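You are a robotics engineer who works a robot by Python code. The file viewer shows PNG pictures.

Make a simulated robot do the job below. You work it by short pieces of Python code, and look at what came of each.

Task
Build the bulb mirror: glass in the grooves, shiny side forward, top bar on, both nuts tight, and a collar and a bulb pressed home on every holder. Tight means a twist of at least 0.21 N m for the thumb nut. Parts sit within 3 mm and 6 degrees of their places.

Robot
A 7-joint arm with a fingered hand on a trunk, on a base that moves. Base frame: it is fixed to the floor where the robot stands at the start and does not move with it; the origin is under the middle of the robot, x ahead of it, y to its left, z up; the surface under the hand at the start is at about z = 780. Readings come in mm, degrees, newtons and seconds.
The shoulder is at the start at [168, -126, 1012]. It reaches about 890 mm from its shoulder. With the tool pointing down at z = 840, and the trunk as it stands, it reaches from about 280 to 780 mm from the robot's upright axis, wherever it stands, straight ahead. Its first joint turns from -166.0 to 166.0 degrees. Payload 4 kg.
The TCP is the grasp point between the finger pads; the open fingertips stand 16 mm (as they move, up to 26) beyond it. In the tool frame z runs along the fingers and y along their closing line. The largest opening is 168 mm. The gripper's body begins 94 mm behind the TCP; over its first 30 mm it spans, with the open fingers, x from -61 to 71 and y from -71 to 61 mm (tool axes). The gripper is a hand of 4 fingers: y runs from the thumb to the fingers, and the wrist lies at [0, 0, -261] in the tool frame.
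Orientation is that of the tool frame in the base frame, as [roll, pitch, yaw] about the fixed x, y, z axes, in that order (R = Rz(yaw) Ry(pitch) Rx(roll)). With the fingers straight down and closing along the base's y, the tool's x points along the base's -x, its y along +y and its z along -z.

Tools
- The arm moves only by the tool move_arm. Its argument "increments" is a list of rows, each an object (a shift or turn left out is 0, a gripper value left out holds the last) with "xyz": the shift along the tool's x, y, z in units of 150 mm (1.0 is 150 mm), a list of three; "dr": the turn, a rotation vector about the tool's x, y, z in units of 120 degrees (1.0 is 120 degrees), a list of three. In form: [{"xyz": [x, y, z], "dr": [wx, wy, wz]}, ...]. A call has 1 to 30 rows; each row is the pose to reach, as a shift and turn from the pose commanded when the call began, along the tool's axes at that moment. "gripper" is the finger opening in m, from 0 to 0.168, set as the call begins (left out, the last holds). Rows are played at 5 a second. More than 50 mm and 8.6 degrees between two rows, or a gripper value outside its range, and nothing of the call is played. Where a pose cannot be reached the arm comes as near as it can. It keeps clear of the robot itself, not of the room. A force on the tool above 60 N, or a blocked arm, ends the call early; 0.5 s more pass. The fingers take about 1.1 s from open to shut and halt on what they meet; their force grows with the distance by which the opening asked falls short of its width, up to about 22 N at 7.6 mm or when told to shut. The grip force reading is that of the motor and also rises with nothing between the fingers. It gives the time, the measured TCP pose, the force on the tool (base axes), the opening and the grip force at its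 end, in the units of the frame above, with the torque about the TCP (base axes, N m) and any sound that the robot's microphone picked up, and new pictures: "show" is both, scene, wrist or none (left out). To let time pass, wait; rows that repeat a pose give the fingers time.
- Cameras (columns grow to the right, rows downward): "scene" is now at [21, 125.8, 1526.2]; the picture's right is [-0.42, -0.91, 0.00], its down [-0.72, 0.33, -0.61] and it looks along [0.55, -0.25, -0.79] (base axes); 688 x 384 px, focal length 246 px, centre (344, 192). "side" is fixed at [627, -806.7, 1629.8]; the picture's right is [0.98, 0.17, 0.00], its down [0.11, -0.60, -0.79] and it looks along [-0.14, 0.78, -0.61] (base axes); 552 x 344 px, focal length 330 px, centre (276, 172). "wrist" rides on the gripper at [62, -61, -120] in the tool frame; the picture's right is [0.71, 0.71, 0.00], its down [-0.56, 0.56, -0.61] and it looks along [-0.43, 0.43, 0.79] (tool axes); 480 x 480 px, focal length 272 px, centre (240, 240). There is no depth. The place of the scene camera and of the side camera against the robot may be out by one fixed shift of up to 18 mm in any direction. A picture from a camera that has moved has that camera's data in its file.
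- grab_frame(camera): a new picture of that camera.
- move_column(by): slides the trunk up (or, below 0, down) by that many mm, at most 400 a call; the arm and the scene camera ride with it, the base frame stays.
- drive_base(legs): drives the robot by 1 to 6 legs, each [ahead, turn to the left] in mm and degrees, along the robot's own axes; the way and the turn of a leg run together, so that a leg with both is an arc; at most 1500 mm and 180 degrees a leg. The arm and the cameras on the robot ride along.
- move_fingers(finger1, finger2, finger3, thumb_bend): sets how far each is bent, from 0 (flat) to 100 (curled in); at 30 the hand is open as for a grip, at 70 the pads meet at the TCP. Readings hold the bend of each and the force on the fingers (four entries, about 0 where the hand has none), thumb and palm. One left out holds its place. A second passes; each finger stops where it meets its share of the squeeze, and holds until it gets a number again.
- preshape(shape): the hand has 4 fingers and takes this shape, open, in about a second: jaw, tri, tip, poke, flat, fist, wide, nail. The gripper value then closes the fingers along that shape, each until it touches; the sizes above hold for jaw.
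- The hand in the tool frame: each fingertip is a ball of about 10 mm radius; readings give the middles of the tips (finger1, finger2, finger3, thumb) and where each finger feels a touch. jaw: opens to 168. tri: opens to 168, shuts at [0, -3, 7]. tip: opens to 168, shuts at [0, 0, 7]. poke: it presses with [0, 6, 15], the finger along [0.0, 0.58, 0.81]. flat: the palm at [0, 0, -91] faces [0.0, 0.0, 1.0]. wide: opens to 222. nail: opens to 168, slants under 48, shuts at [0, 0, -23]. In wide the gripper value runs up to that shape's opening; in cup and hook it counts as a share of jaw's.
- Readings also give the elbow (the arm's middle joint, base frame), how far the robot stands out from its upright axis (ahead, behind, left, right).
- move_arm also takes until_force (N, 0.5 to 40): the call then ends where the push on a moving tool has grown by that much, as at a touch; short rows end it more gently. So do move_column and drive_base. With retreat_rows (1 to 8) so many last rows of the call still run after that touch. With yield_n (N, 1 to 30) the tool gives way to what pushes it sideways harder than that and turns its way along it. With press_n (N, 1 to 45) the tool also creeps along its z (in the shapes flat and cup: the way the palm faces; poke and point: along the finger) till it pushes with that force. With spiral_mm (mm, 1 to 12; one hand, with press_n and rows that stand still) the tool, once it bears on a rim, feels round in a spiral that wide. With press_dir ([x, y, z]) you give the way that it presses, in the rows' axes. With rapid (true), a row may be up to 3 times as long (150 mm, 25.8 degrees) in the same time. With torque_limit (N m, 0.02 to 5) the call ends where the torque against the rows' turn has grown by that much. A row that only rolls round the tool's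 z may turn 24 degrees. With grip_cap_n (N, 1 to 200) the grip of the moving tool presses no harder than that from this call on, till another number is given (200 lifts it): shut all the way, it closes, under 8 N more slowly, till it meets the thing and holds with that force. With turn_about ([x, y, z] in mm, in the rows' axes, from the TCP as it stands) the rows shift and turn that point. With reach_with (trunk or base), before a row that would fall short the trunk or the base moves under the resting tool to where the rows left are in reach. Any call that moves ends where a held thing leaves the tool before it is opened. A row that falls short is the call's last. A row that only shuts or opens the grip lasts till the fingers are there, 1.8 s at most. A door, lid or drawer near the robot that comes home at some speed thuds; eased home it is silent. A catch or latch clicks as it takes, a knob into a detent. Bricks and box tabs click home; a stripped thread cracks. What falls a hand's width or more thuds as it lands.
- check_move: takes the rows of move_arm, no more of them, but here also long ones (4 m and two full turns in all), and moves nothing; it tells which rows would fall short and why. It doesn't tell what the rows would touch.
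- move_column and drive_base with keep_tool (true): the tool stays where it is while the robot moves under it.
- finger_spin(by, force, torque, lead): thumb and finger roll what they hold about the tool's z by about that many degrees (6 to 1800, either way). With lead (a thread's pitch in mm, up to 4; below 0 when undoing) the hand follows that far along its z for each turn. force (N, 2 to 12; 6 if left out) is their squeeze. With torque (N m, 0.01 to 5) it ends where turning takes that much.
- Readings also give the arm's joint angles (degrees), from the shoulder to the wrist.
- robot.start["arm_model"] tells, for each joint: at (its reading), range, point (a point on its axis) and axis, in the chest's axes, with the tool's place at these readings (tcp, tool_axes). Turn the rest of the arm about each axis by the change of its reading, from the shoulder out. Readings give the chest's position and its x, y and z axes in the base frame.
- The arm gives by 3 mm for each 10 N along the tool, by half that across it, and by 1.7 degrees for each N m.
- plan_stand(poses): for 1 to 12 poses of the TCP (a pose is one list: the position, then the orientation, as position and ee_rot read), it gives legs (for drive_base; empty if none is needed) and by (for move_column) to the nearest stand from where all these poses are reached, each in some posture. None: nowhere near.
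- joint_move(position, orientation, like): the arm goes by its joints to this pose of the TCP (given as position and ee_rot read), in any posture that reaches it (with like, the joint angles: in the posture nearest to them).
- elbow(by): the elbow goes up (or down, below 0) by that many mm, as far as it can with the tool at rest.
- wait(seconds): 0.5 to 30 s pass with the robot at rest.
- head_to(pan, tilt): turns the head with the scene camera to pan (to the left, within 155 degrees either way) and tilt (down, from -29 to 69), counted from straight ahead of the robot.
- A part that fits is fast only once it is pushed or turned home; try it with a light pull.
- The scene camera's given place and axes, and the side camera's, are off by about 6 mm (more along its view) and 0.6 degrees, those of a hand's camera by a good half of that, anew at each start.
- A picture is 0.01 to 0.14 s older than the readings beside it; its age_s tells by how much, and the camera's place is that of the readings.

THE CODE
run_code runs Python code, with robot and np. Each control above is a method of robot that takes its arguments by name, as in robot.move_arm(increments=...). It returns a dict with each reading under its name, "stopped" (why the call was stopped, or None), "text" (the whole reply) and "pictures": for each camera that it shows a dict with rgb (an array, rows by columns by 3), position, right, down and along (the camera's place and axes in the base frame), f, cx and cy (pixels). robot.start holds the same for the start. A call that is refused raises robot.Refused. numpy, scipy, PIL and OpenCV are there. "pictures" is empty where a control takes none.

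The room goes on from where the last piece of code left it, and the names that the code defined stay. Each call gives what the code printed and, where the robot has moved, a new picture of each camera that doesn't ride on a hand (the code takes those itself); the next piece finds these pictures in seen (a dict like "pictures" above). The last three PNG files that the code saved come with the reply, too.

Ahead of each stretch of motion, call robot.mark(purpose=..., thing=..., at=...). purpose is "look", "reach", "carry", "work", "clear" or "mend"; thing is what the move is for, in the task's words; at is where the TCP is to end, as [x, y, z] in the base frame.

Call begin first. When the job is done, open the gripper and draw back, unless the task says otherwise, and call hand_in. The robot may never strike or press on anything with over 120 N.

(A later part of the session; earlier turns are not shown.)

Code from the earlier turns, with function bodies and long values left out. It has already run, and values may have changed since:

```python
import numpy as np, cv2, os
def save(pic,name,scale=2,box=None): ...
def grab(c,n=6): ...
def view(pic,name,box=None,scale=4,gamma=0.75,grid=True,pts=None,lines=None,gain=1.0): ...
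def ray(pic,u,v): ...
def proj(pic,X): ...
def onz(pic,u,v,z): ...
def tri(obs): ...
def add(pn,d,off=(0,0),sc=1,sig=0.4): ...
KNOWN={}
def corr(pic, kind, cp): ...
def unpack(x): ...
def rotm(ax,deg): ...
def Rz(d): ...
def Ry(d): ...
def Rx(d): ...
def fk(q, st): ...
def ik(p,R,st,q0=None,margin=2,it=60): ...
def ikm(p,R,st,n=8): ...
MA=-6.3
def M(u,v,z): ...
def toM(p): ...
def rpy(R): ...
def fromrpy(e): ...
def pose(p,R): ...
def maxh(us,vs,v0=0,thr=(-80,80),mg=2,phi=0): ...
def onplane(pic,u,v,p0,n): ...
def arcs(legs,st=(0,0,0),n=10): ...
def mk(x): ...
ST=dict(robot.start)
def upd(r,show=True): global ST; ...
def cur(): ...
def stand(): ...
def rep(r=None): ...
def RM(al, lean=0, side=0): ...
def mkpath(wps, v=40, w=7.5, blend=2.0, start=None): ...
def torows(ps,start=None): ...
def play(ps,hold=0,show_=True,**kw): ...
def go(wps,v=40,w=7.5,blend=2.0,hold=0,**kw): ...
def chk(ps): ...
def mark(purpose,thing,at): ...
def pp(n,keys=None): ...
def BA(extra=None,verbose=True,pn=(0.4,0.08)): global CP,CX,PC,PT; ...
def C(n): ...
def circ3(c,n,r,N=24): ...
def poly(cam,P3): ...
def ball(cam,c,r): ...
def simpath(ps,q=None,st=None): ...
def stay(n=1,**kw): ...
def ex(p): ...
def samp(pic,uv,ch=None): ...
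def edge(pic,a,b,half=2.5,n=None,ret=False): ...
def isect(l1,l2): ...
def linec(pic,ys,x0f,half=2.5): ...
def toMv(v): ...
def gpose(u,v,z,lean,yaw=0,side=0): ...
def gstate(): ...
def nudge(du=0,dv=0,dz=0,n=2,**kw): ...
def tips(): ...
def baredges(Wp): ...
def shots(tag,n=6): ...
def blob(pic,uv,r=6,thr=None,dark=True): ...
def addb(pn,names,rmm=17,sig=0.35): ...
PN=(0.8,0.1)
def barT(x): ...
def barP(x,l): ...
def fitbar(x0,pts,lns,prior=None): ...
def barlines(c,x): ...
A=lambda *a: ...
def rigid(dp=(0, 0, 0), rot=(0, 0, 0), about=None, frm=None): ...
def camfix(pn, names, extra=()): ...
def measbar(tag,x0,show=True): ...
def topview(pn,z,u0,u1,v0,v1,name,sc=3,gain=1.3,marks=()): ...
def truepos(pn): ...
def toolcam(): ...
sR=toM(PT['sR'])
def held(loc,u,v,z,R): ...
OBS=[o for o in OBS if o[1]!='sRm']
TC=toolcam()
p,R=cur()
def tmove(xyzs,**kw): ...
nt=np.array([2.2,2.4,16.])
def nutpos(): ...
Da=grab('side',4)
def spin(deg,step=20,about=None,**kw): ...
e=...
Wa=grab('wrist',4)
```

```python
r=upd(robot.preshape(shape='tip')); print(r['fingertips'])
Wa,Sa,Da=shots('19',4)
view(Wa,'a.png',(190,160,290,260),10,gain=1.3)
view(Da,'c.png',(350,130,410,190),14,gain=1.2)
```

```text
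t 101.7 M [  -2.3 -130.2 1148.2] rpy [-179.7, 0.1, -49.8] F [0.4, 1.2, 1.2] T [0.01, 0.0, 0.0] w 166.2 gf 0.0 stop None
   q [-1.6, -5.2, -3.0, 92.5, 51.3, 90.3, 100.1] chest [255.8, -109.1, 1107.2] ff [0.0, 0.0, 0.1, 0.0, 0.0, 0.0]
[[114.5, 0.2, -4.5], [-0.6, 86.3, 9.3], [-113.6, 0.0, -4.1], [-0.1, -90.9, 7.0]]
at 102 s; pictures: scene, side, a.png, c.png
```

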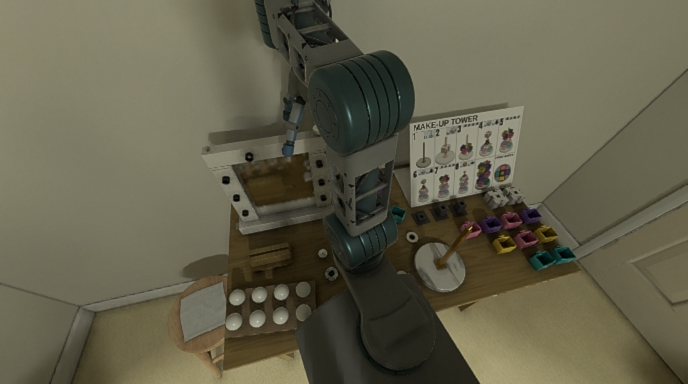

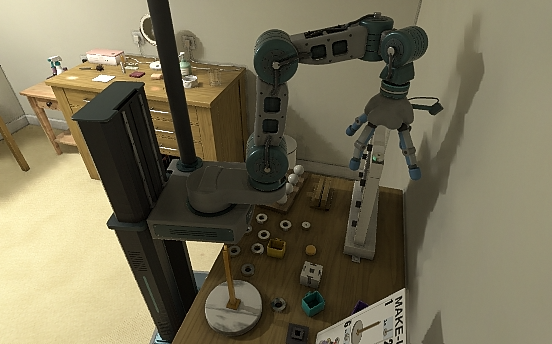

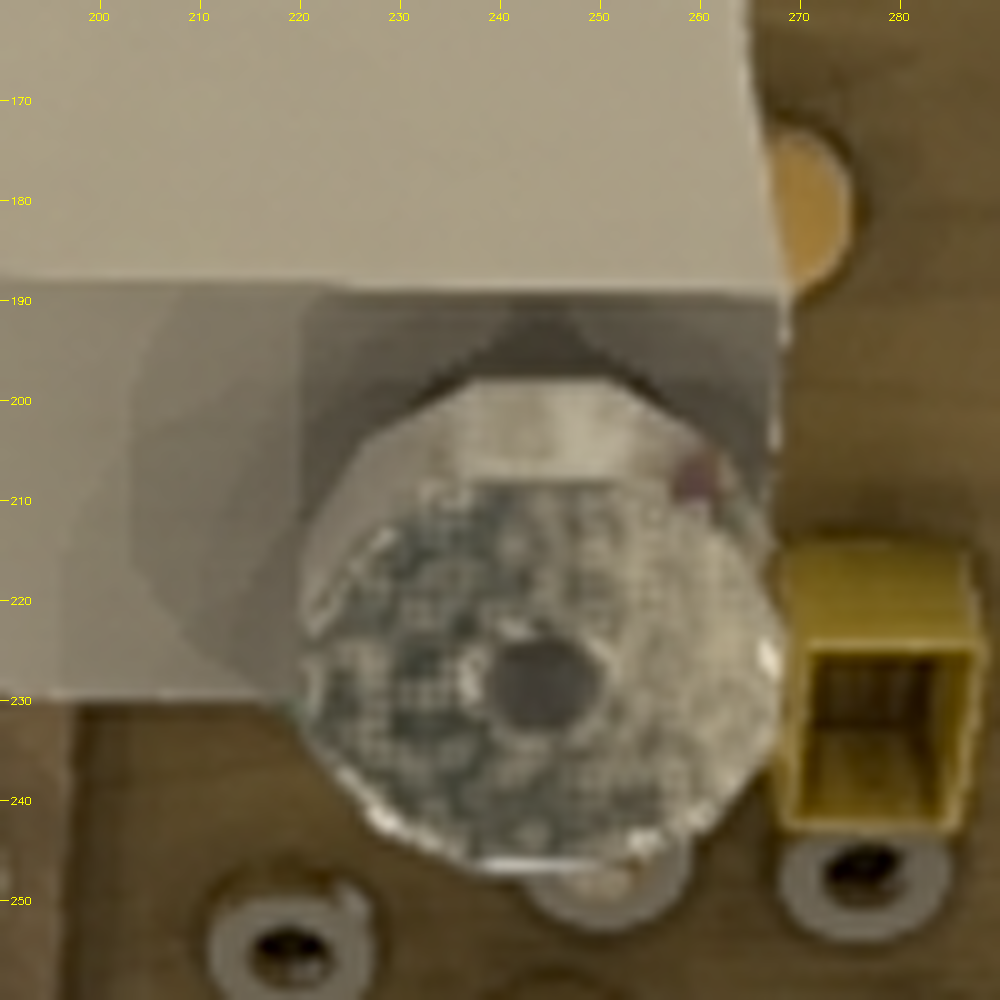

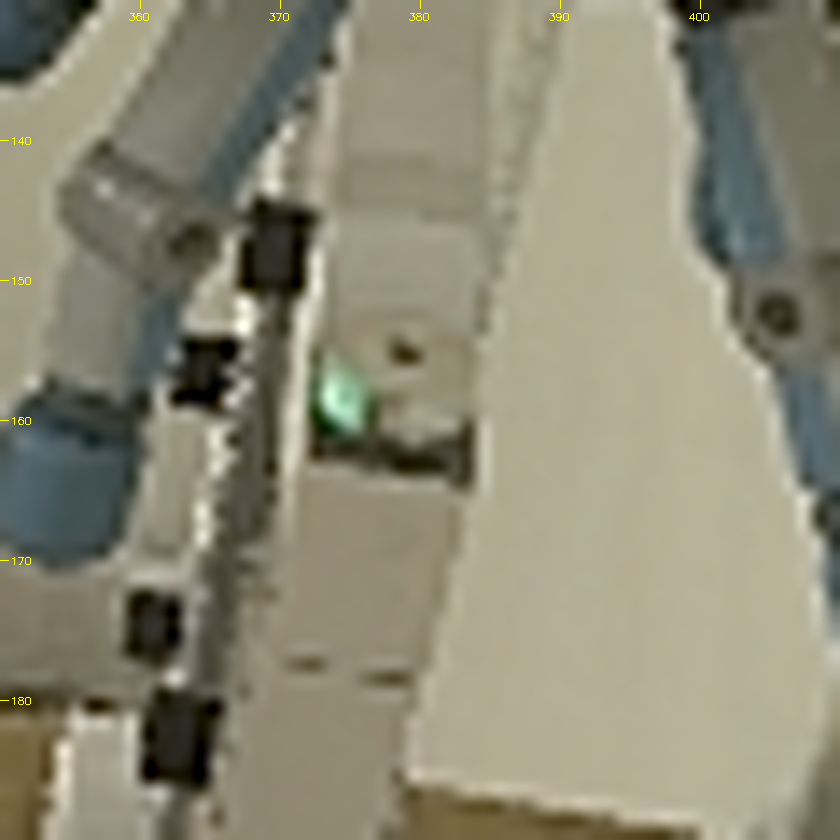

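```python
p,R=cur()
print('side: nut top',toM(onplane(C('D12'),350+403/14,130+350/14,M(0,sR[1],0),Rz(MA)[:,1])))
X,e=tri([(C('W19'),244.2,228.5),(C('D12'),350+403/14,130+350/14)]); print(toM(X),e)
for z in (1126,1127.3,1129): print([toM(onz(C('W19'),u,v,z)) for u,v in [(200,188.3),(260,189.2),(200,229.8),(268.3,192)]])
for z in (1143,1145,1147): X=onz(C('W19'),244.2,228.5,z); print(toM(X),R.T@(X-p))
```

```text
side: nut top [  -3.4 -133.2 1144.4]
[  -3.1 -133.  1144. ] [array([-0.3,  0.7]), array([0.1, 0.1])]
[array([  12.3, -107.3, 1126. ]), array([  12.7, -141.9, 1126. ]), array([ -17.3, -105.5, 1126. ]), array([  11. , -146.9, 1126. ])]
[array([  12.9, -107.5, 1127.3]), array([  13.4, -141.8, 1127.3]), array([ -16.3, -105.7, 1127.3]), array([  11.7, -146.7, 1127.3])]
[array([  13.8, -107.8, 1129. ]), array([  14.2, -141.7, 1129. ]), array([ -15.1, -106. , 1129. ]), array([  12.6, -146.5, 1129. ])]
[  -3.3 -133.2 1143. ] [1.3 2.9 5.2]
[  -1.9 -133.1 1145. ] [2.3 1.8 3.2]
[  -0.5 -133.1 1147. ] [3.3 0.8 1.2]
at 102 s; pictures: none, as the robot has not moved
```

```python
r=tmove([(0.8,1.4,1),(1.5,2.7,2.2),(1.5,2.7,2.2),(1.5,2.7,2.2)],gripper=0.036); print(r['fingertips'])
try:
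    r=upd(robot.finger_spin(by=1800,force=8,torque=0.3,lead=0.5)); print(r['text'])
except robot.Refused as e: print('refused',e)
Wa,Sa,Da=shots('20',4)
view(Wa,'a.png',(190,160,290,260),10,gain=1.3)
view(Da,'c.png',(350,130,410,190),14,gain=1.2)
```

```text
t 103.0 M [  -3.2 -133.3 1146.9] rpy [-179.7, 0.1, -49.8] F [-0.5, -0.6, -0.2] T [0.02, 0.01, -0.02] w 87.4 gf 0.1 stop None
   q [-3.0, -4.3, -0.1, 89.8, 65.0, 90.3, 86.9] chest [256.3, -108.9, 1107.3] ff [0.0, 0.0, 0.0, 0.0, 0.0, 0.1]
   extra {'mean force': [-0.14, -0.19, 0.1], "joints allow a turn about the tool's z of": [90.0, -360.0]}
[[124.4, -0.8, -12.6], [-0.1, 57.2, 7.3], [-124.3, -0.1, -13.1], [-0.9, -50.4, 7.9]]
t 144.4 M [  -2.8 -132.6 1150.5] rpy [179.7, 1.7, -150.7] F [0.9, -0.5, 0.7] T [0.01, -0.03, 0.0] w 24.5 gf 7.8 stop the arm has no room for the strokes
   q [-10.1, 6.5, 2.6, 85.7, 75.7, 90.8, 173.5] chest [254.1, -109.4, 1107.0] ff [0.0, 6.7, 0.0, 0.1, 6.4, 0.0]
   extra {'touch': [None, [-1.1, 13.3, 7.7], None, [1.0, -15.1, 7.6]], 'fingers rolled': 90.0, 'strokes': 7}
clock: 144.4
position: [766.5, -86.7, 1150.5]
ee_rot: [179.7, 1.7, -150.7]
wrist_force: [0.9, -0.5, 0.7]
wrist_torque: [0.01, -0.03, 0.0]
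width: 24.5
gripper_force: 7.8
shape: tip
bend: [26.0, 65.0, 27.0, 64.0]
finger forces: [0.0, 6.7, 0.0, 0.1, 6.4, 0.0]
fingertips: [[97.6, -0.2, 5.4], [0.6, 20.6, 6.2], [-96.6, -0.1, 5.1], [-0.3, -20.7, 5.9]]
touch: [-, [-1.1, 13.3, 7.7], -, [1.0, -15.1, 7.6]]
joint angles: [-10.1, 6.5, 2.6, 85.7, 75.7, 90.8, 173.5]
elbow: [522.3, -53.4, 1366.2]
trunk travel left (down, up): [-592.0, -2.0]
robot x, y, heading: [254.0, -107.3, 4.8]
stands out: [615.0, 262.0, 267.0, 267.0]
chest position: [254.1, -109.4, 1107.0]
chest axes: [[0.9964, 0.0852, 0.0], [-0.0852, 0.9964, -0.0001], [0.0, 0.0001, 1.0]]
head pan, tilt: [-24.6, 52.5]
fingers rolled: 90.0
strokes: 7
stopped: the arm has no room for the strokes
at 144 s; pictures: scene, side, a.png, c.png
```

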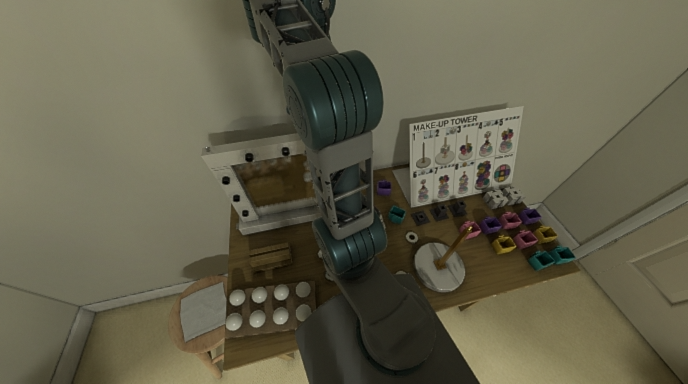

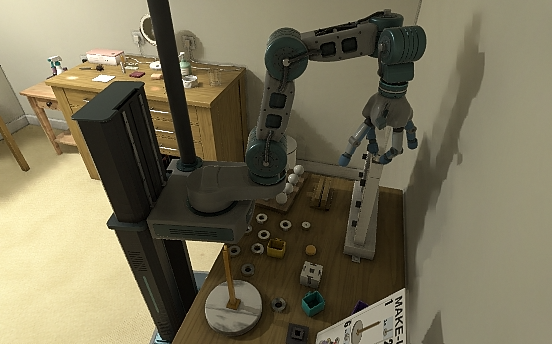

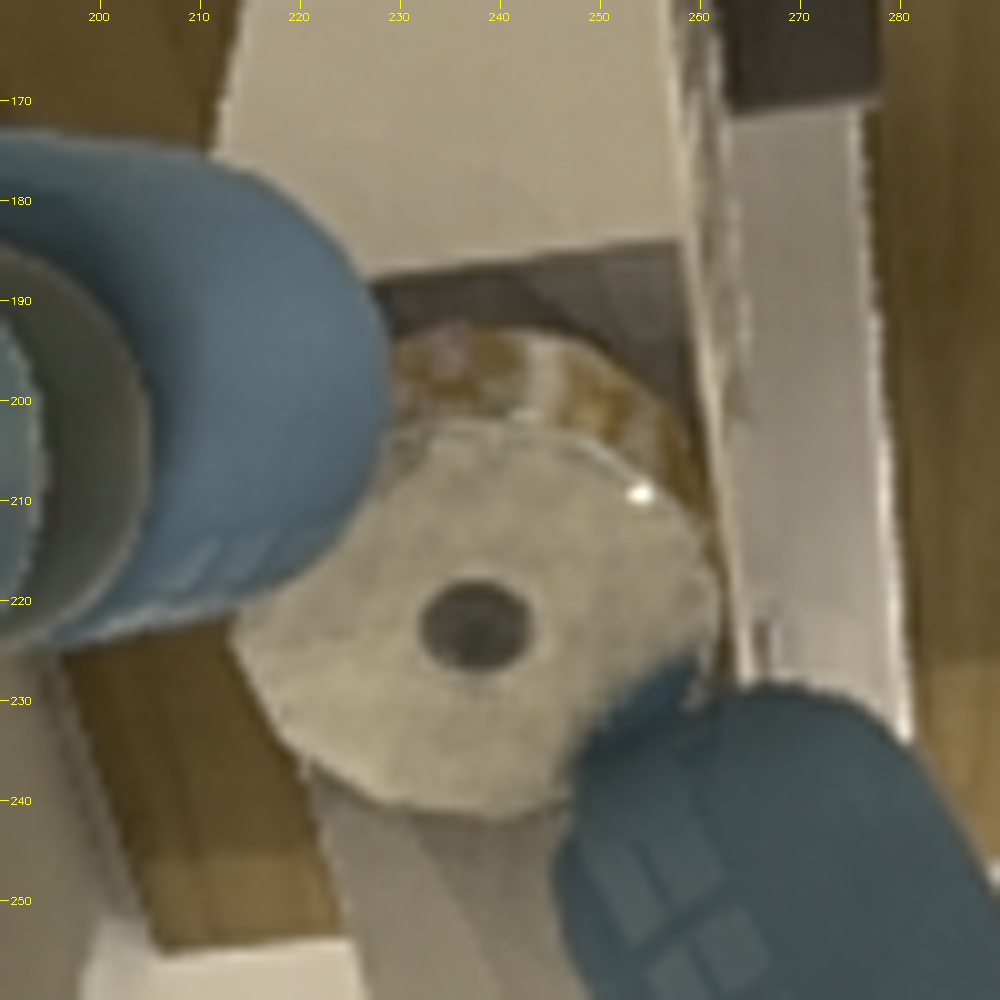

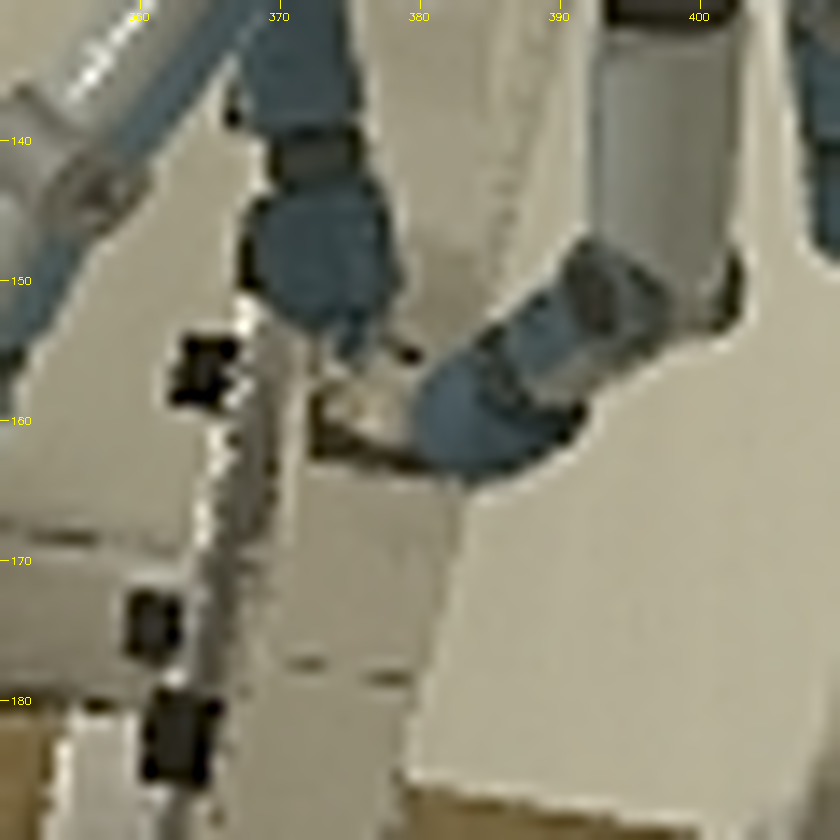

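```python
ZN=1146.5
p,R=cur()
def azim(R): c=toMv(R@np.array([1,-1,0.])); return np.degrees(np.arctan2(c[1],c[0]))%360
a0=azim(R); print(a0)
# a0 is reached by clockwise turns from 322: unwrap
a0=a0-360
wps=[(M(sR[0],sR[1],1153),RM(a0+60),10),(M(sR[0],sR[1],1160),RM(a0+130),10),(M(sR[0],sR[1],ZN+35),RM(a0+230)),(M(sR[0],sR[1],ZN+35),RM(a0+320)),(M(sR[0],sR[1],ZN+35),RM(308))]
ps=mkpath(wps,w=20,blend=1.5); print(len(ps)); chk(ps); print(simpath(ps)[::2])
```

```text
260.61667137432806
22
would fall short: row 19, 20, 21 (row 19: joint 7 at its end (1 is at the shoulder); short by 0.0 mm and 31.0 degrees; another posture of the arm reaches the last pose; with reach_with the robot looks for a place from which the rows are in reach)
fingertips at the last pose, as now bent (base frame): [[742.0, -183.0, 1178.0], [746.0, -83.0, 1177.0], [788.0, 7.0, 1178.0], [786.0, -93.0, 1177.0]]
[[  -9.6    5.8    1.8   86.4   71.4   91.   171.     0.6]
 [  -9.9   13.4   -5.2   94.    26.3   91.   171.     0.2]
 [  -4.4   11.2   -7.1   95.4   -0.9   91.7  155.1    0.1]
 [   1.6    1.7   -7.3   94.8   -0.6   92.5  118.5    0.1]
 [   7.6   -7.8   -6.8   92.7   -0.3   94.1   82.     0.1]
 [  13.4  -16.9   -5.6   89.7   -0.1   95.9   45.4    0. ]
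 [  19.   -25.4   -4.    86.9   -0.1   97.1    8.5    0. ]
 [  24.3  -33.2   -2.4   85.1   -0.2   97.2  -28.6    0.1]
 [  29.1  -40.1   -0.5   83.1   -0.2   97.4  -66.3    0.1]
 [  33.4  -46.1    1.4   80.9   -0.1   97.7 -104.4    0.1]
 [  37.1  -50.9    3.3   78.8   -0.1   98.  -141.1    0.1]]
at 144 s; pictures: scene, side
```

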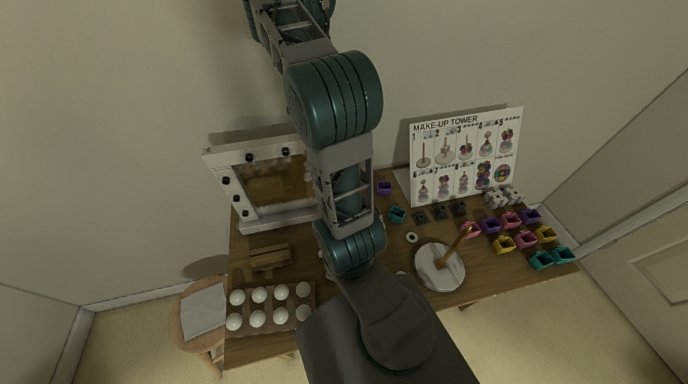

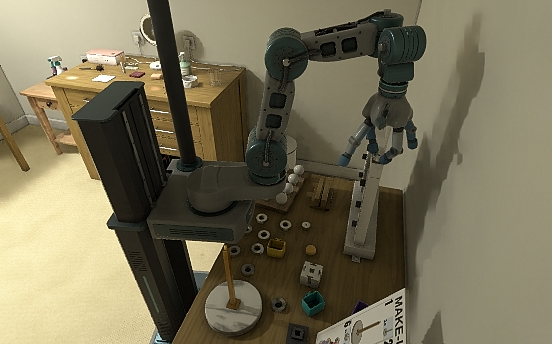

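```python
mark('work','thumb nut',M(sR[0],sR[1],ZN))
r=upd(robot.preshape(shape='jaw'))
wps=[(M(sR[0],sR[1],1153),RM(a0+60),10),(M(sR[0],sR[1],1160),RM(a0+130),10),(M(sR[0],sR[1],ZN+35),RM(a0+230)),(M(sR[0],sR[1],ZN+35),RM(a0+320)),(M(sR[0],sR[1],ZN+35),RM(300))]
ps=mkpath(wps,w=20,blend=1.5)
r=play(ps[:11],rapid=True)
if not r['stopped']:
    chk(ps[11:]); r=play(ps[11:],rapid=True,gripper=0.046)
Wa,Sa,Da=shots('21',4)
view(Wa,'a.png',(190,140,290,240),10,gain=1.3)
view(Da,'c.png',(350,130,410,190),14,gain=1.2)
```

```text
t 145.3 M [  -2.7 -132.6 1150.5] rpy [179.8, 1.7, -150.8] F [0.2, 0.1, 0.3] T [0.02, 0.03, 0.0] w 168.1 gf 0.0 stop None
   q [-10.1, 6.5, 2.6, 85.7, 75.7, 90.8, 173.6] chest [254.1, -109.4, 1107.0] ff [0.0, 0.0, 0.0, 0.0, 0.1, 0.0]
t 148.0 M [  -3.9 -133.5 1176.2] rpy [179.8, -0.3, 49.1] F [0.6, 0.1, 0.5] T [-0.01, 0.0, -0.05] w 168.0 gf 0.0 stop None
   q [17.4, -23.0, -5.5, 89.6, 1.2, 95.6, 50.1] chest [254.6, -109.8, 1106.8] ff [0.0, 0.0, 0.0, 0.1, 0.0, 0.1]
   extra {"joints allow a turn about the tool's z of": [140.0, -230.0]}
every row is in reach
fingertips at the last pose, as now bent (base frame): [[732.0, -174.0, 1175.0], [680.0, -53.0, 1175.0], [800.0, -1.0, 1174.0], [854.0, -122.0, 1174.0]]
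t 150.5 M [  -3.  -133.2 1182. ] rpy [179.7, 0.2, -111.4] F [0.2, 0.6, -0.4] T [0.02, 0.05, 0.02] w 44.8 gf 0.1 stop None
   q [37.5, -51.6, 3.4, 78.7, 2.3, 98.1, -141.8] chest [254.3, -110.0, 1106.8] ff [0.0, 0.1, 0.0, 0.0, 0.1, 0.0]
   extra {"joints allow a turn about the tool's z of": [330.0, -30.0]}
at 150 s; pictures: scene, side, a.png, c.png
```

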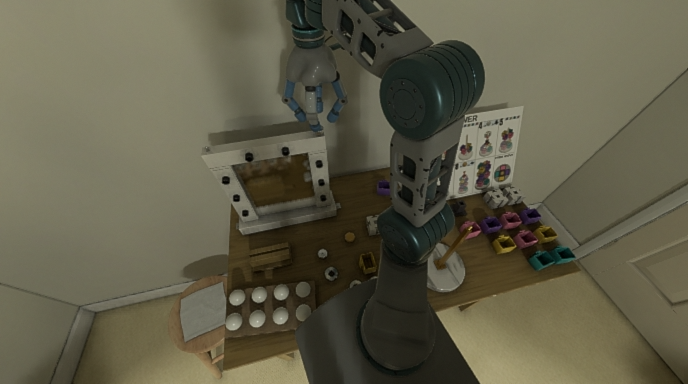

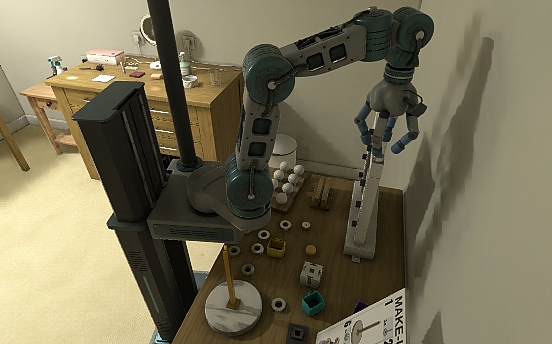

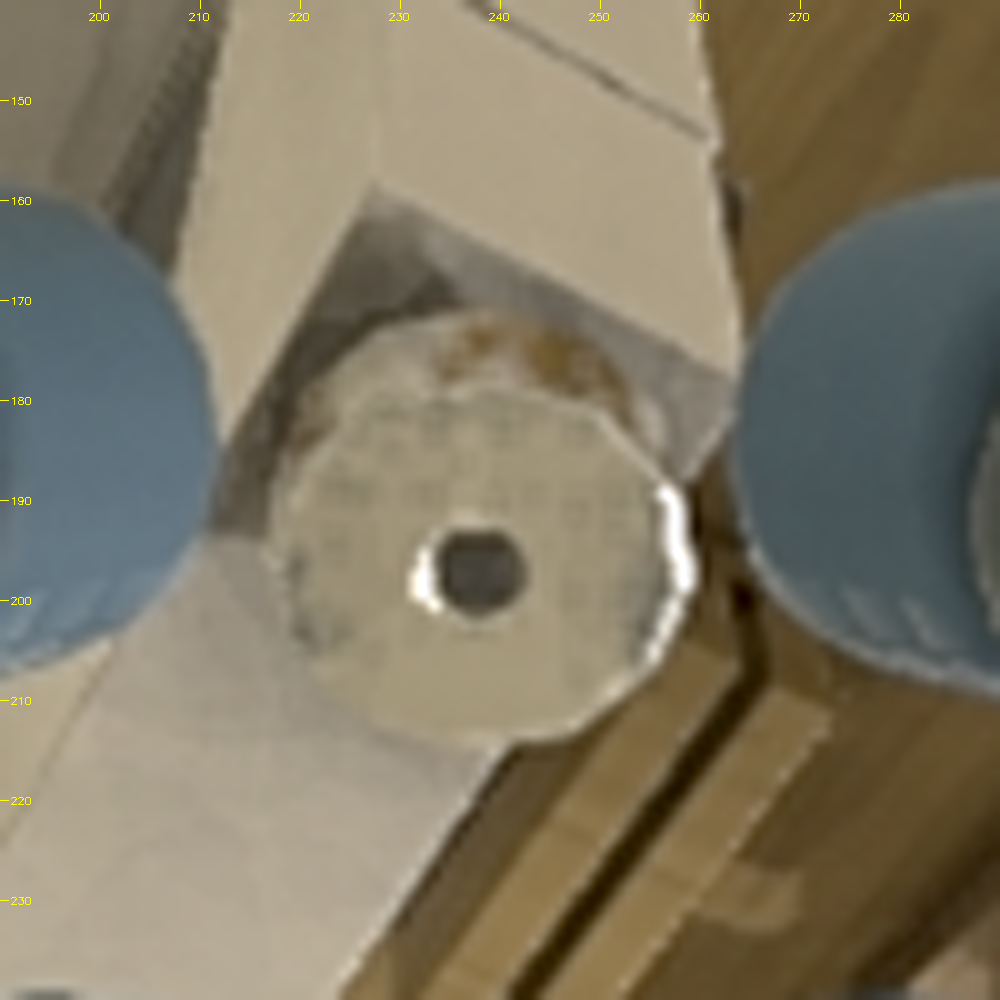

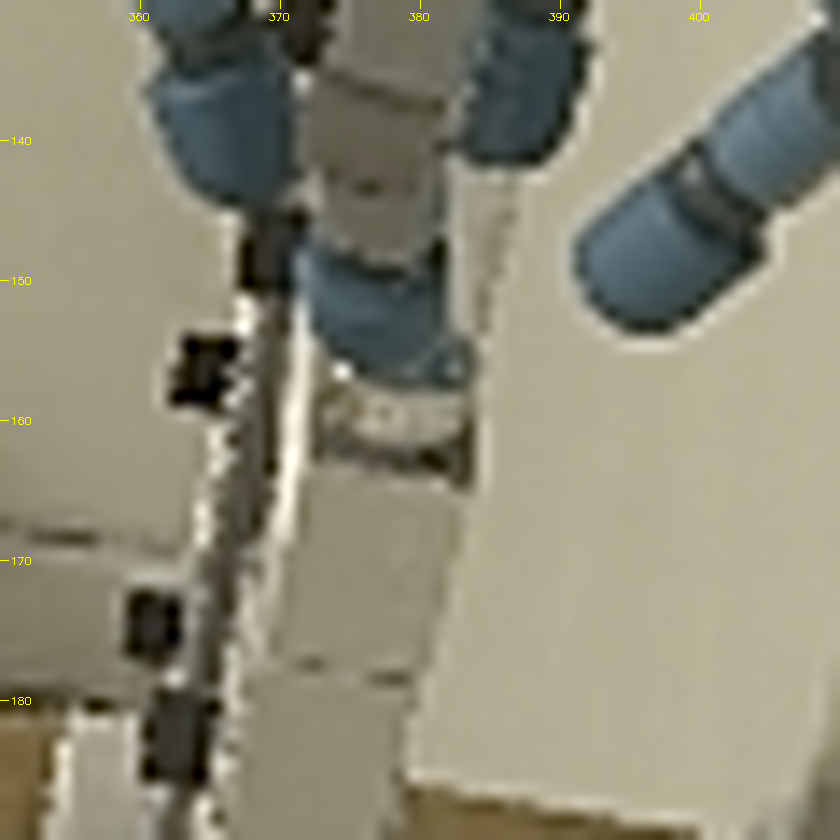

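```python
r=upd(robot.move_column(by=-35))
Wn0=grab('wrist',4); view(Wn0,'a.png',(190,160,290,260),10,gain=1.3)
r=stay(1,gripper=0.0)
def gripc():
    t=ST.get('touch')
    if t and all(x is not None for x in t): return np.array([(t[0][0]+t[2][0]+t[1][0]+t[3][0])/4,(t[0][1]+t[2][1]+t[1][1]+t[3][1])/4,np.mean([x[2] for x in t])])
gc_=gripc(); print(gc_)
if gc_ is not None:
    r=spin(310,22,about=[gc_[0],gc_[1],0],press_n=2.5,torque_limit=0.24)
Wn1=grab('wrist',4); view(Wn1,'b.png',(190,160,290,260),10,gain=1.3)
```

```text
t 151.5 M [  -2.3 -133.6 1147.3] rpy [179.8, 0.1, -111.9] F [-0.7, -0.6, 0.0] T [0.01, 0.01, -0.02] w 44.8 gf 0.0 stop None
   q [39.7, -54.5, 4.5, 77.5, 2.2, 98.1, -140.7] chest [254.3, -109.4, 1073.5] ff [0.1, 0.0, 0.0, 0.0, 0.1, 0.0]
t 152.8 M [  -3.5 -134.4 1145.9] rpy [179.8, 0.1, -111.9] F [2.1, -1.9, -0.4] T [-0.01, -0.03, -0.01] w 21.0 gf 17.2 stop None
   q [39.8, -54.6, 4.4, 77.8, 2.2, 97.9, -140.6] chest [254.7, -109.5, 1073.5] ff [13.2, 12.3, 12.7, 0.0, 14.5, 0.0]
   extra {'mean force': [0.58, -0.46, 0.47], 'touch': [[14.4, -0.7, 7.2], [-0.1, 14.3, 6.0], [-14.0, -0.4, 6.5], [0.6, -13.3, 7.2]], "joints allow a turn about the tool's z of": [330.0, -30.0]}
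[ 0.2 -0.   6.7]
t 156.3 M [  -1.8 -133.7 1144.3] rpy [-179.7, 0.0, -62.0] F [2.3, 3.7, 2.9] T [-0.05, -0.05, 0.08] w 21.4 gf 21.8 stop None
   q [-3.3, 9.3, -6.5, 90.3, 2.1, 96.1, 148.8] chest [254.5, -108.9, 1073.5] ff [21.1, 21.6, 21.3, 0.1, 24.5, 0.0]
   extra {'touch': [[13.0, 0.1, 6.5], [-0.1, 14.1, 6.6], [-13.6, -0.3, 5.9], [0.3, -12.8, 6.7]], "joints allow a turn about the tool's z of": [30.0, -340.0]}
at 156 s; pictures: scene, side, a.png, b.png
```

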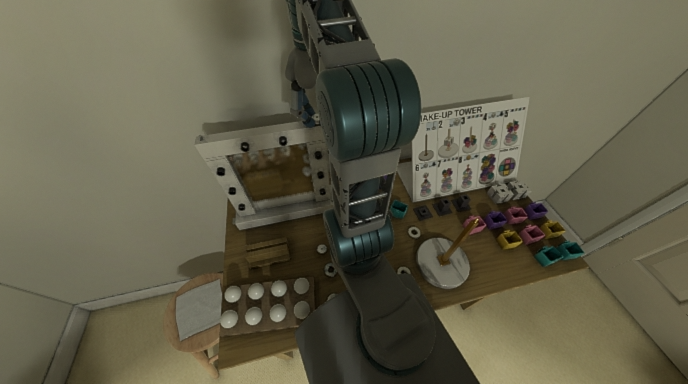

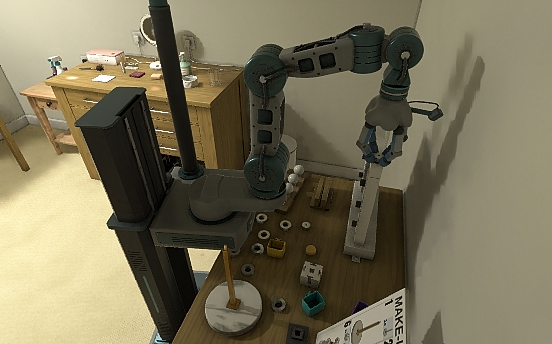

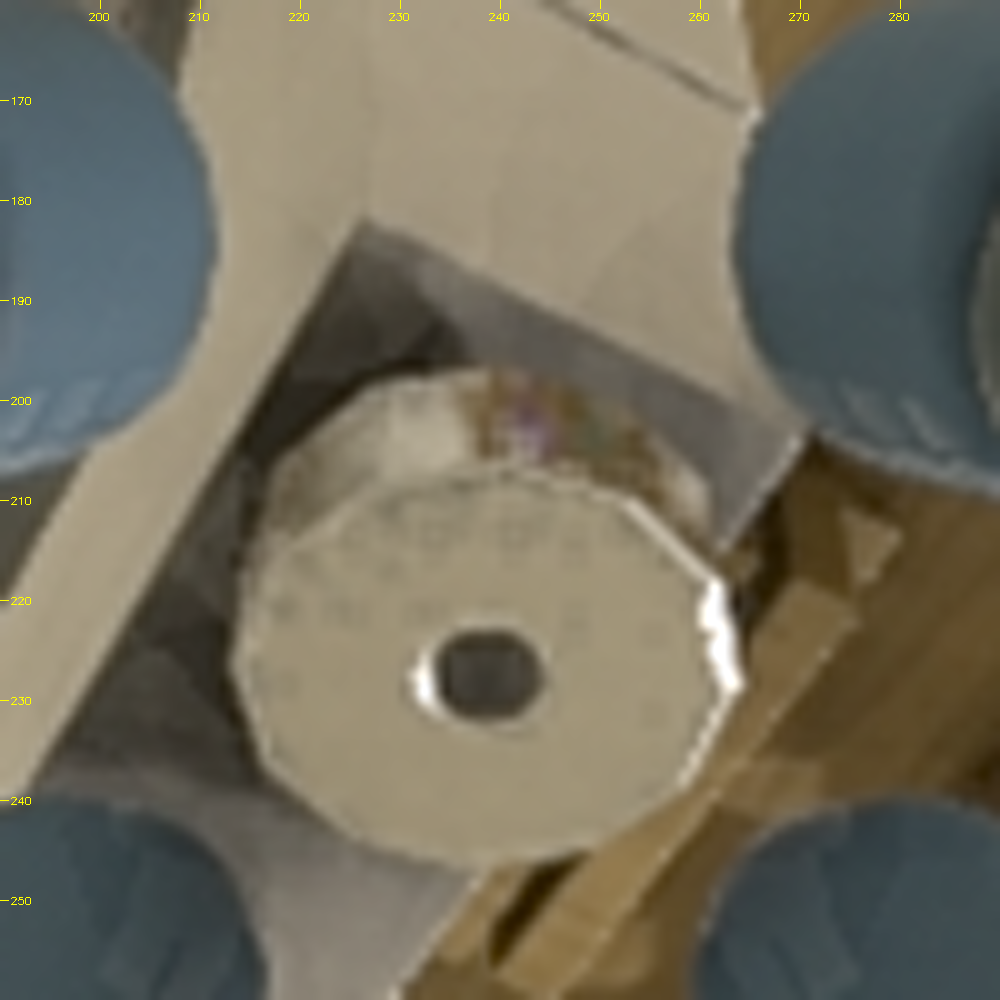

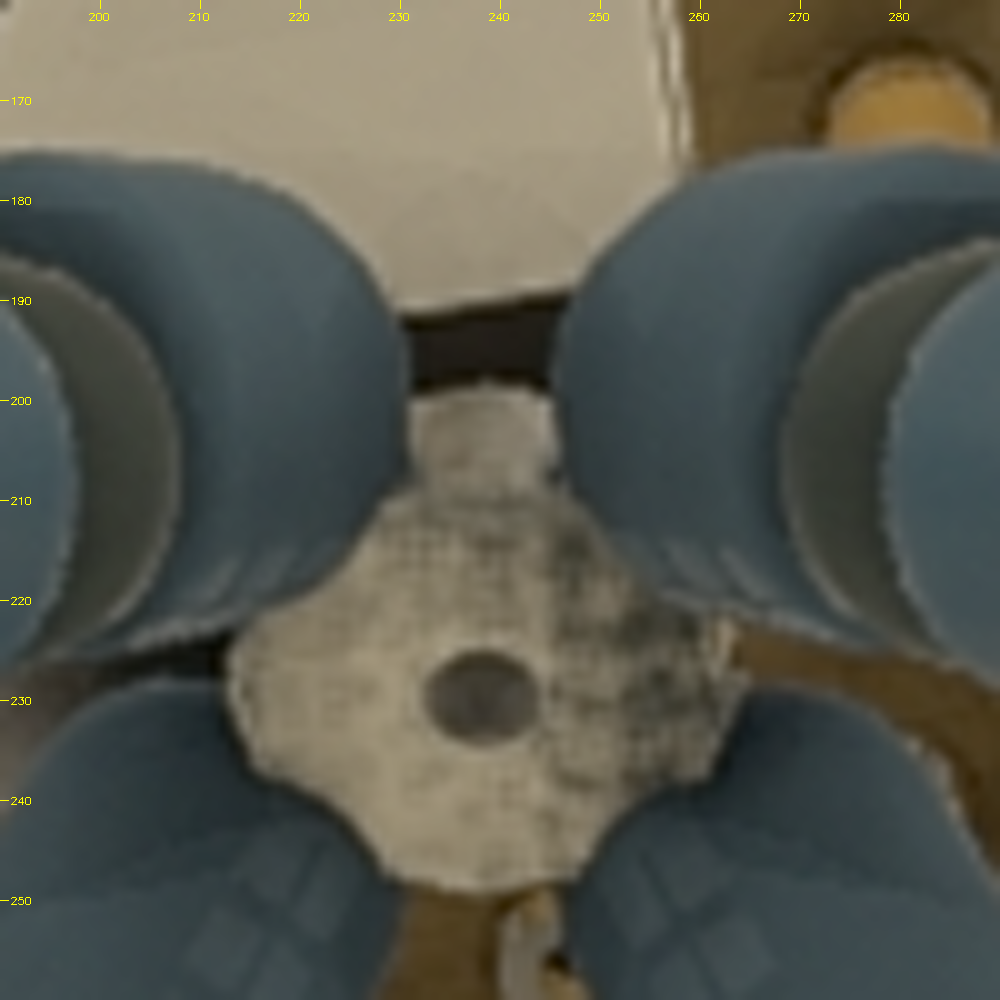

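```python
def rollrows(deg,xyz=(0,0,0),step=23,still=1):
    n=int(np.ceil(abs(deg)/step)); x=[float(a)/150 for a in xyz]
    return [{'xyz':x,'dr':[0,0,0]}]*still+[{'xyz':x,'dr':[0,0,float(deg*(i+1)/n/120)]} for i in range(n)]
def windback(deg,stud,z,w=0.040,k=0.5):
    p,R=cur(); e=M(stud[0],stud[1],z)-p; e[:2]*=k
    rows=rollrows(-deg,R.T@e); rows=[{'xyz':[0,0,0]}]+rows[1:]
    rows.insert(1,{'xyz':rows[1]['xyz'],'dr':[0,0,0]})
    return upd(robot.move_arm(increments=rows,gripper=w))
r=windback(310,sR,1146)
Wn2=grab('wrist',4); view(Wn2,'b.png',(190,160,290,260),10,gain=1.3)
def nutgap(Wp,c0):
    h=blob(Wp,c0,9); 
    return h
for Wp,cn in ((Wn0,(226.4,181.8)),(Wn2,None)):
    print(blob(Wp,(238.5,227.5),9))
```

```text
t 161.9 M [  -4.3 -134.  1149.7] rpy [179.7, 0.0, -111.4] F [-0.6, 0.3, 1.0] T [0.0, 0.01, -0.01] w 40.6 gf 0.0 stop None
   q [35.2, -48.5, 1.9, 80.1, 1.5, 98.0, -141.7] chest [254.4, -109.4, 1073.5] ff [0.1, 0.0, 0.0, 0.1, 0.0, 0.1]
   extra {"joints allow a turn about the tool's z of": [340.0, -30.0]}
[238.8 227.6]
[236.8 224.6]
at 162 s; pictures: scene, side, b.png
```

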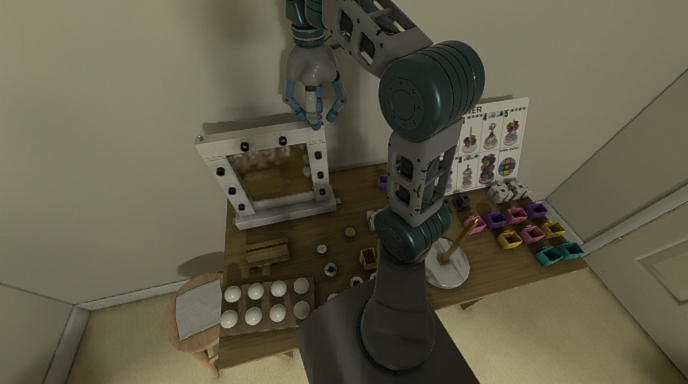

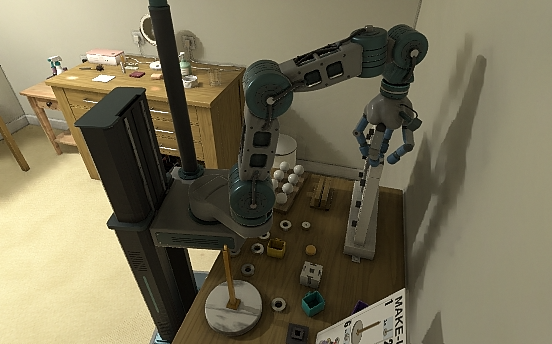

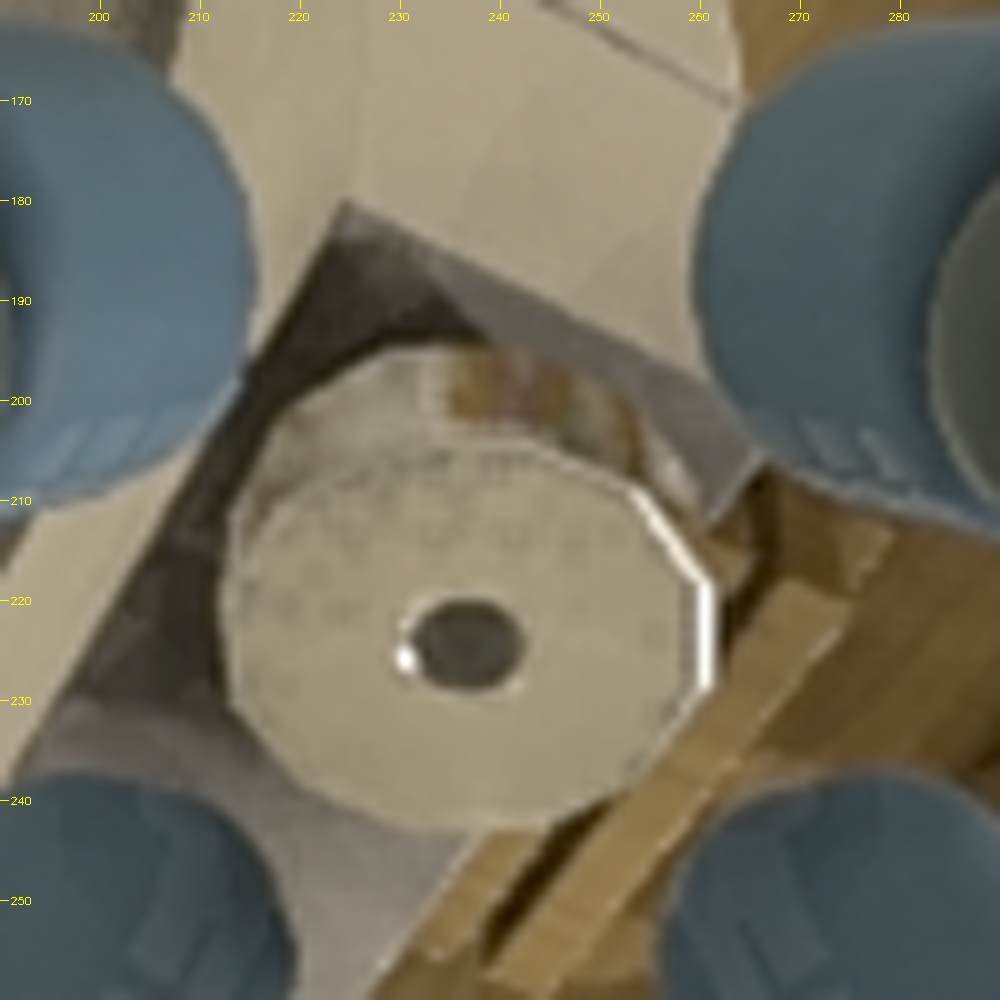

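```python
def nutstate():
    Wp=grab('wrist',3); h=blob(Wp,blob(Wp,(237.5,225),10),8.5)
    # height of the nut's top in the tool frame if it is on the axis
    o,dd=ray(TC,*h); t=-(o[:2]@dd[:2])/(dd[:2]@dd[:2]); X=o+t*dd
    return Wp,h,X
def stroke(deg,dz=0,step=23,lim=0.2,press=2.0,cap=9):
    kw=dict(gripper=0.0,torque_limit=lim,grip_cap_n=cap)
    r=upd(robot.move_arm(increments=[{'xyz':[0,0,dz/150]}],gripper=0.0,grip_cap_n=cap),show=False)
    g=gripc(); print('grip',g,r['finger forces'])
    if g is None: rep(); return r
    kw=dict(torque_limit=lim)
    if press: kw['press_n']=press
    return spin(deg,step,about=[g[0],g[1],0],**kw)
r=stroke(325,dz=2.5)
if not r['stopped']:
    r=windback(325,sR,1143.5)
    Wp,h,X=nutstate(); print(h,X); view(Wp,'a.png',(190,160,290,260),8,gain=1.3)
```

```text
grip None [1.1, 0.0, 0.9, 0.0, 1.5, 0.1]
t 162.6 M [  -4.5 -133.8 1147.1] rpy [179.7, 0.0, -111.4] F [0.8, 0.1, -0.3] T [0.0, 0.0, 0.02] w 25.5 gf 0.0 stop None
   q [35.3, -48.8, 1.7, 80.8, 1.5, 97.6, -141.6] chest [254.5, -109.4, 1073.5] ff [1.1, 0.0, 0.9, 0.0, 1.5, 0.1]
   extra {'touch': [[13.0, -2.2, 6.9], None, [-14.8, 0.2, 7.0], [-0.9, -15.6, 7.0]], "joints allow a turn about the tool's z of": [340.0, -30.0]}
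t 164.8 M [  -3.  -132.4 1144.4] rpy [-179.9, -0.2, -72.0] F [0.7, -0.6, 2.7] T [0.06, 0.04, -0.03] w 41.1 gf 0.0 stop None
   q [62.2, -80.9, 19.8, 57.7, -1.0, 102.4, -173.5] chest [255.8, -109.3, 1072.5] ff [0.0, 0.1, 2.8, 0.0, 0.0, 0.0]
   extra {'touch': [None, None, [-29.2, -1.8, 17.0], None], 'out of reach, approached as far as the arm can': 'row 4 (row 4: joint 7 at its end (1 is at the shoulder); short by 0.0 mm and 4.0 degrees)', "joints allow a turn about the tool's z of": [340.0, 0.0]}
[240.3 229.5] [ 1.   1.  -0.4]
at 165 s; pictures: scene, side, a.png
```

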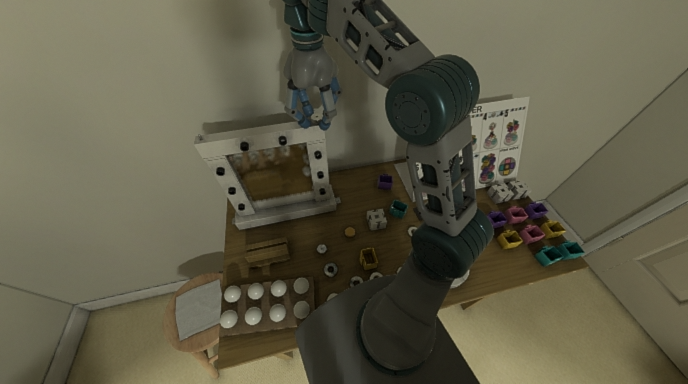

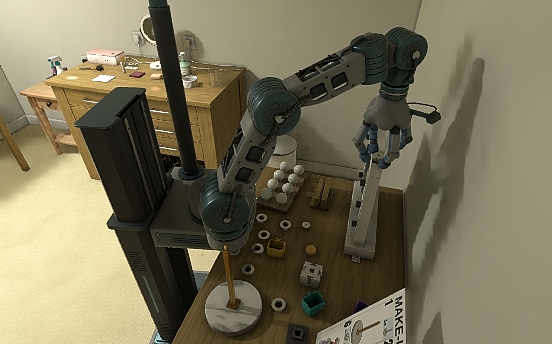

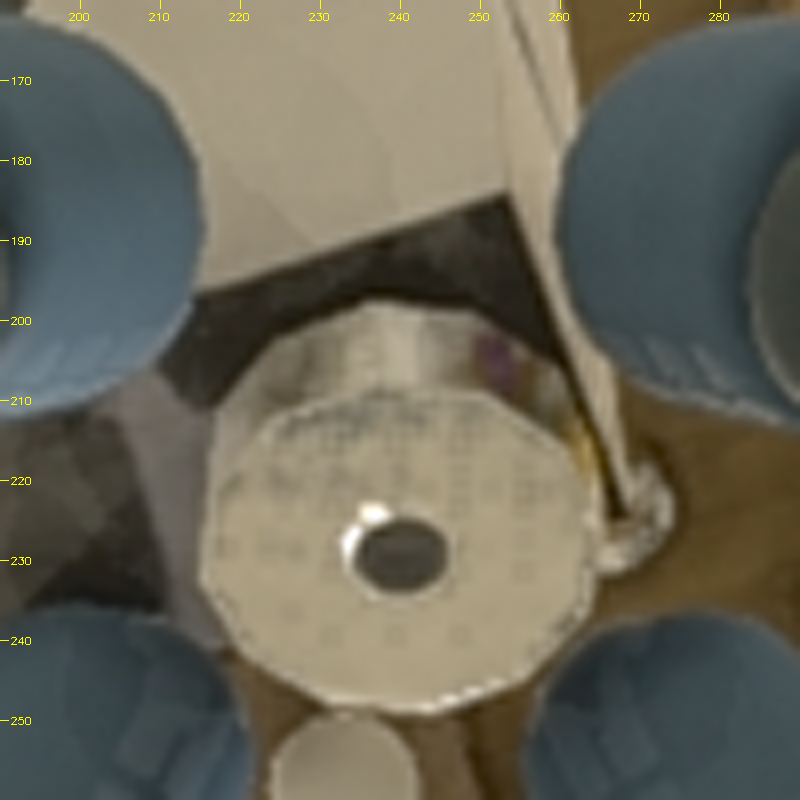

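```python
def stroke(deg,dz=0,step=23,lim=0.2,press=2.0,cap=9):
    rows=[{'xyz':[0,0,dz/150]}]*3 if dz else [{'xyz':[0,0,0]}]
    r=upd(robot.move_arm(increments=rows,gripper=0.0,grip_cap_n=cap),show=False)
    if gripc() is None: r=upd(robot.wait(seconds=0.5),show=False)
    g=gripc(); print('grip',g,r['finger forces'])
    if g is None: rep(); raise RuntimeError('no grip')
    kw=dict(torque_limit=lim)
    if press: kw['press_n']=press
    return spin(deg,step,about=[g[0],g[1],0],**kw)
r=stroke(350,dz=-2.5)
Wp,h,X=nutstate(); print(h,X); view(Wp,'a.png',(190,160,290,260),8,gain=1.3)
```

```text
grip [ 1.5 -0.1  6.8] [3.0, 3.4, 3.2, 0.0, 2.3, 0.0]
t 169.8 M [  -7.4 -135.  1143.1] rpy [179.3, 0.1, -56.0] F [-1.4, -2.1, 2.4] T [-0.03, -0.01, 0.13] w 26.9 gf 9.1 stop stopped in row 16: the torque grew by the amount asked; the commanded pose is now the measured one
   q [41.8, -57.0, 5.3, 77.0, -0.2, 98.4, 166.3] chest [255.5, -109.5, 1072.5] ff [7.6, 4.0, 11.1, 0.1, 16.2, 0.0]
   extra {'touch': [[14.3, -1.5, 5.4], [-0.9, 10.1, 5.0], [-21.5, -5.2, 18.2], [0.4, -20.1, 9.1]], 'out of reach, approached as far as the arm can': 'row 16 (row 16: joint 7 at its end (1 is at the shoulder); short by 0.0 mm and 2.0 degrees)', "joints allow a turn about the tool's z of": [10.0, -340.0], 'stopped in row 16': 'the torque grew by the amount asked; the commanded pose is now the measured one'}
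[234.5 223.9] [-1.3 -1.4  5. ]
at 170 s; pictures: scene, side, a.png
```

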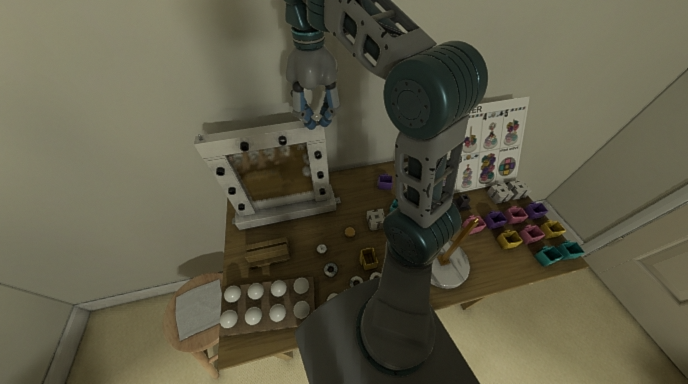

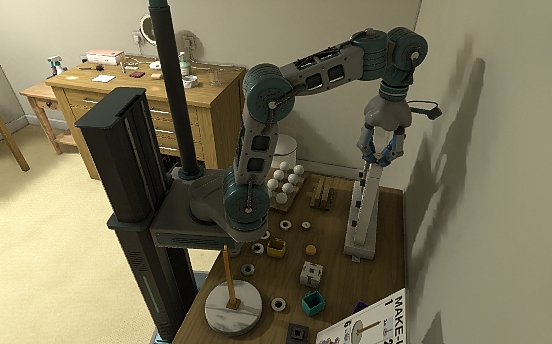

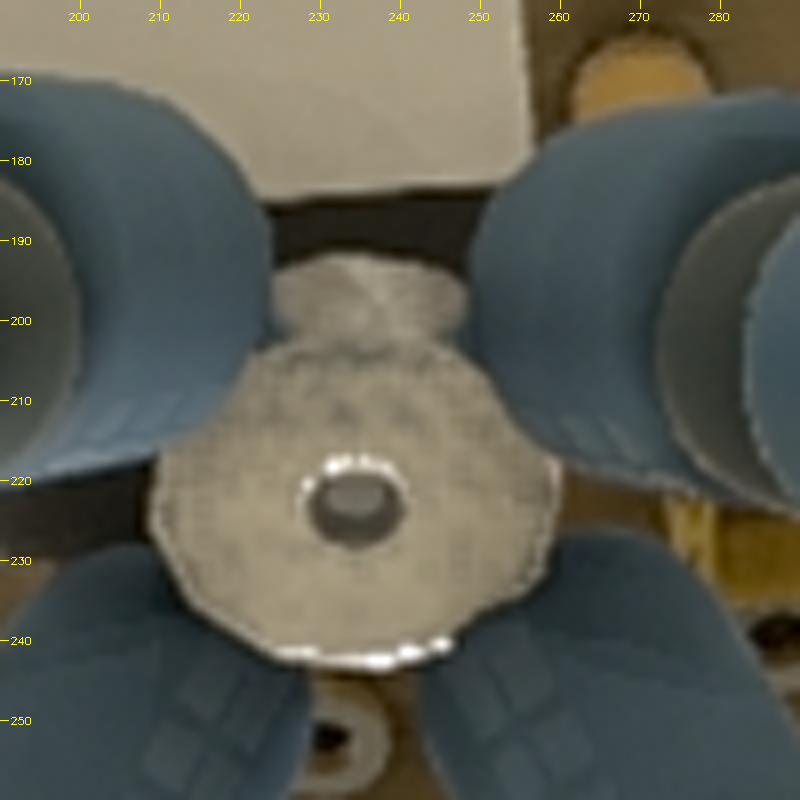

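```python
def goto_err(stud,z,k=1.0):
    p,R=cur(); e=M(stud[0],stud[1],z)-p; e[:2]*=k
    # also square the tool
    zt=R[:,2]; ax=np.cross(zt,[0,0,-1.]); return R.T@e,R.T@ax
def windback(deg,stud,z,w=0.040,k=0.8):
    p,R=cur(); tgt=M(stud[0],stud[1],z); tgt[:2]=p[:2]+k*(tgt[:2]-p[:2]); a=azim(R)
    n=int(np.ceil(deg/23)); ps=[(p,R),(p+[0,0,1.5],R)]
    for i in range(1,n+1):
        f=min(1,i/3); ps.append((p+f*(tgt-p)+[0,0,2*(1-i/n)],RM(a+deg*i/n)))
    return play(ps,hold=1,rapid=True,gripper=w)
def stroke(deg,dz=0,step=23,lim=0.2,cap=12,lead=1.0):
    r=upd(robot.move_arm(increments=[{'xyz':[0,0,dz/150]}]*(5 if dz else 1),gripper=0.0,grip_cap_n=cap),show=False)
    if gripc() is None or min(r['finger forces'][i] for i in (0,1,2,4))<4: r=upd(robot.wait(seconds=0.6),show=False)
    g=gripc(); print('grip',g,r['finger forces'],'z',toM(cur()[0]))
    if g is None: rep(); raise RuntimeError('no grip')
    return spin(deg,step,about=[g[0],g[1],0],torque_limit=lim)
r=windback(305,sR,1146.5)
Wp,h,X=nutstate(); print(h,X); view(Wp,'a.png',(190,160,290,260),8,gain=1.3)
```

```text
t 174.2 M [  -2.8 -133.5 1146.6] rpy [-179.9, 0.0, -110.7] F [0.0, -0.3, -0.5] T [-0.01, 0.01, -0.01] w 40.1 gf 0.0 stop None
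   q [54.0, -71.6, 13.6, 66.1, -0.4, 100.3, -136.3] chest [255.2, -109.3, 1073.5] ff [0.0, 0.1, 0.0, 0.0, 0.0, 0.0]
   extra {"joints allow a turn about the tool's z of": [310.0, -30.0]}
[240.1 225.7] [0.9 0.9 3.3]
at 174 s; pictures: scene, side, a.png
```

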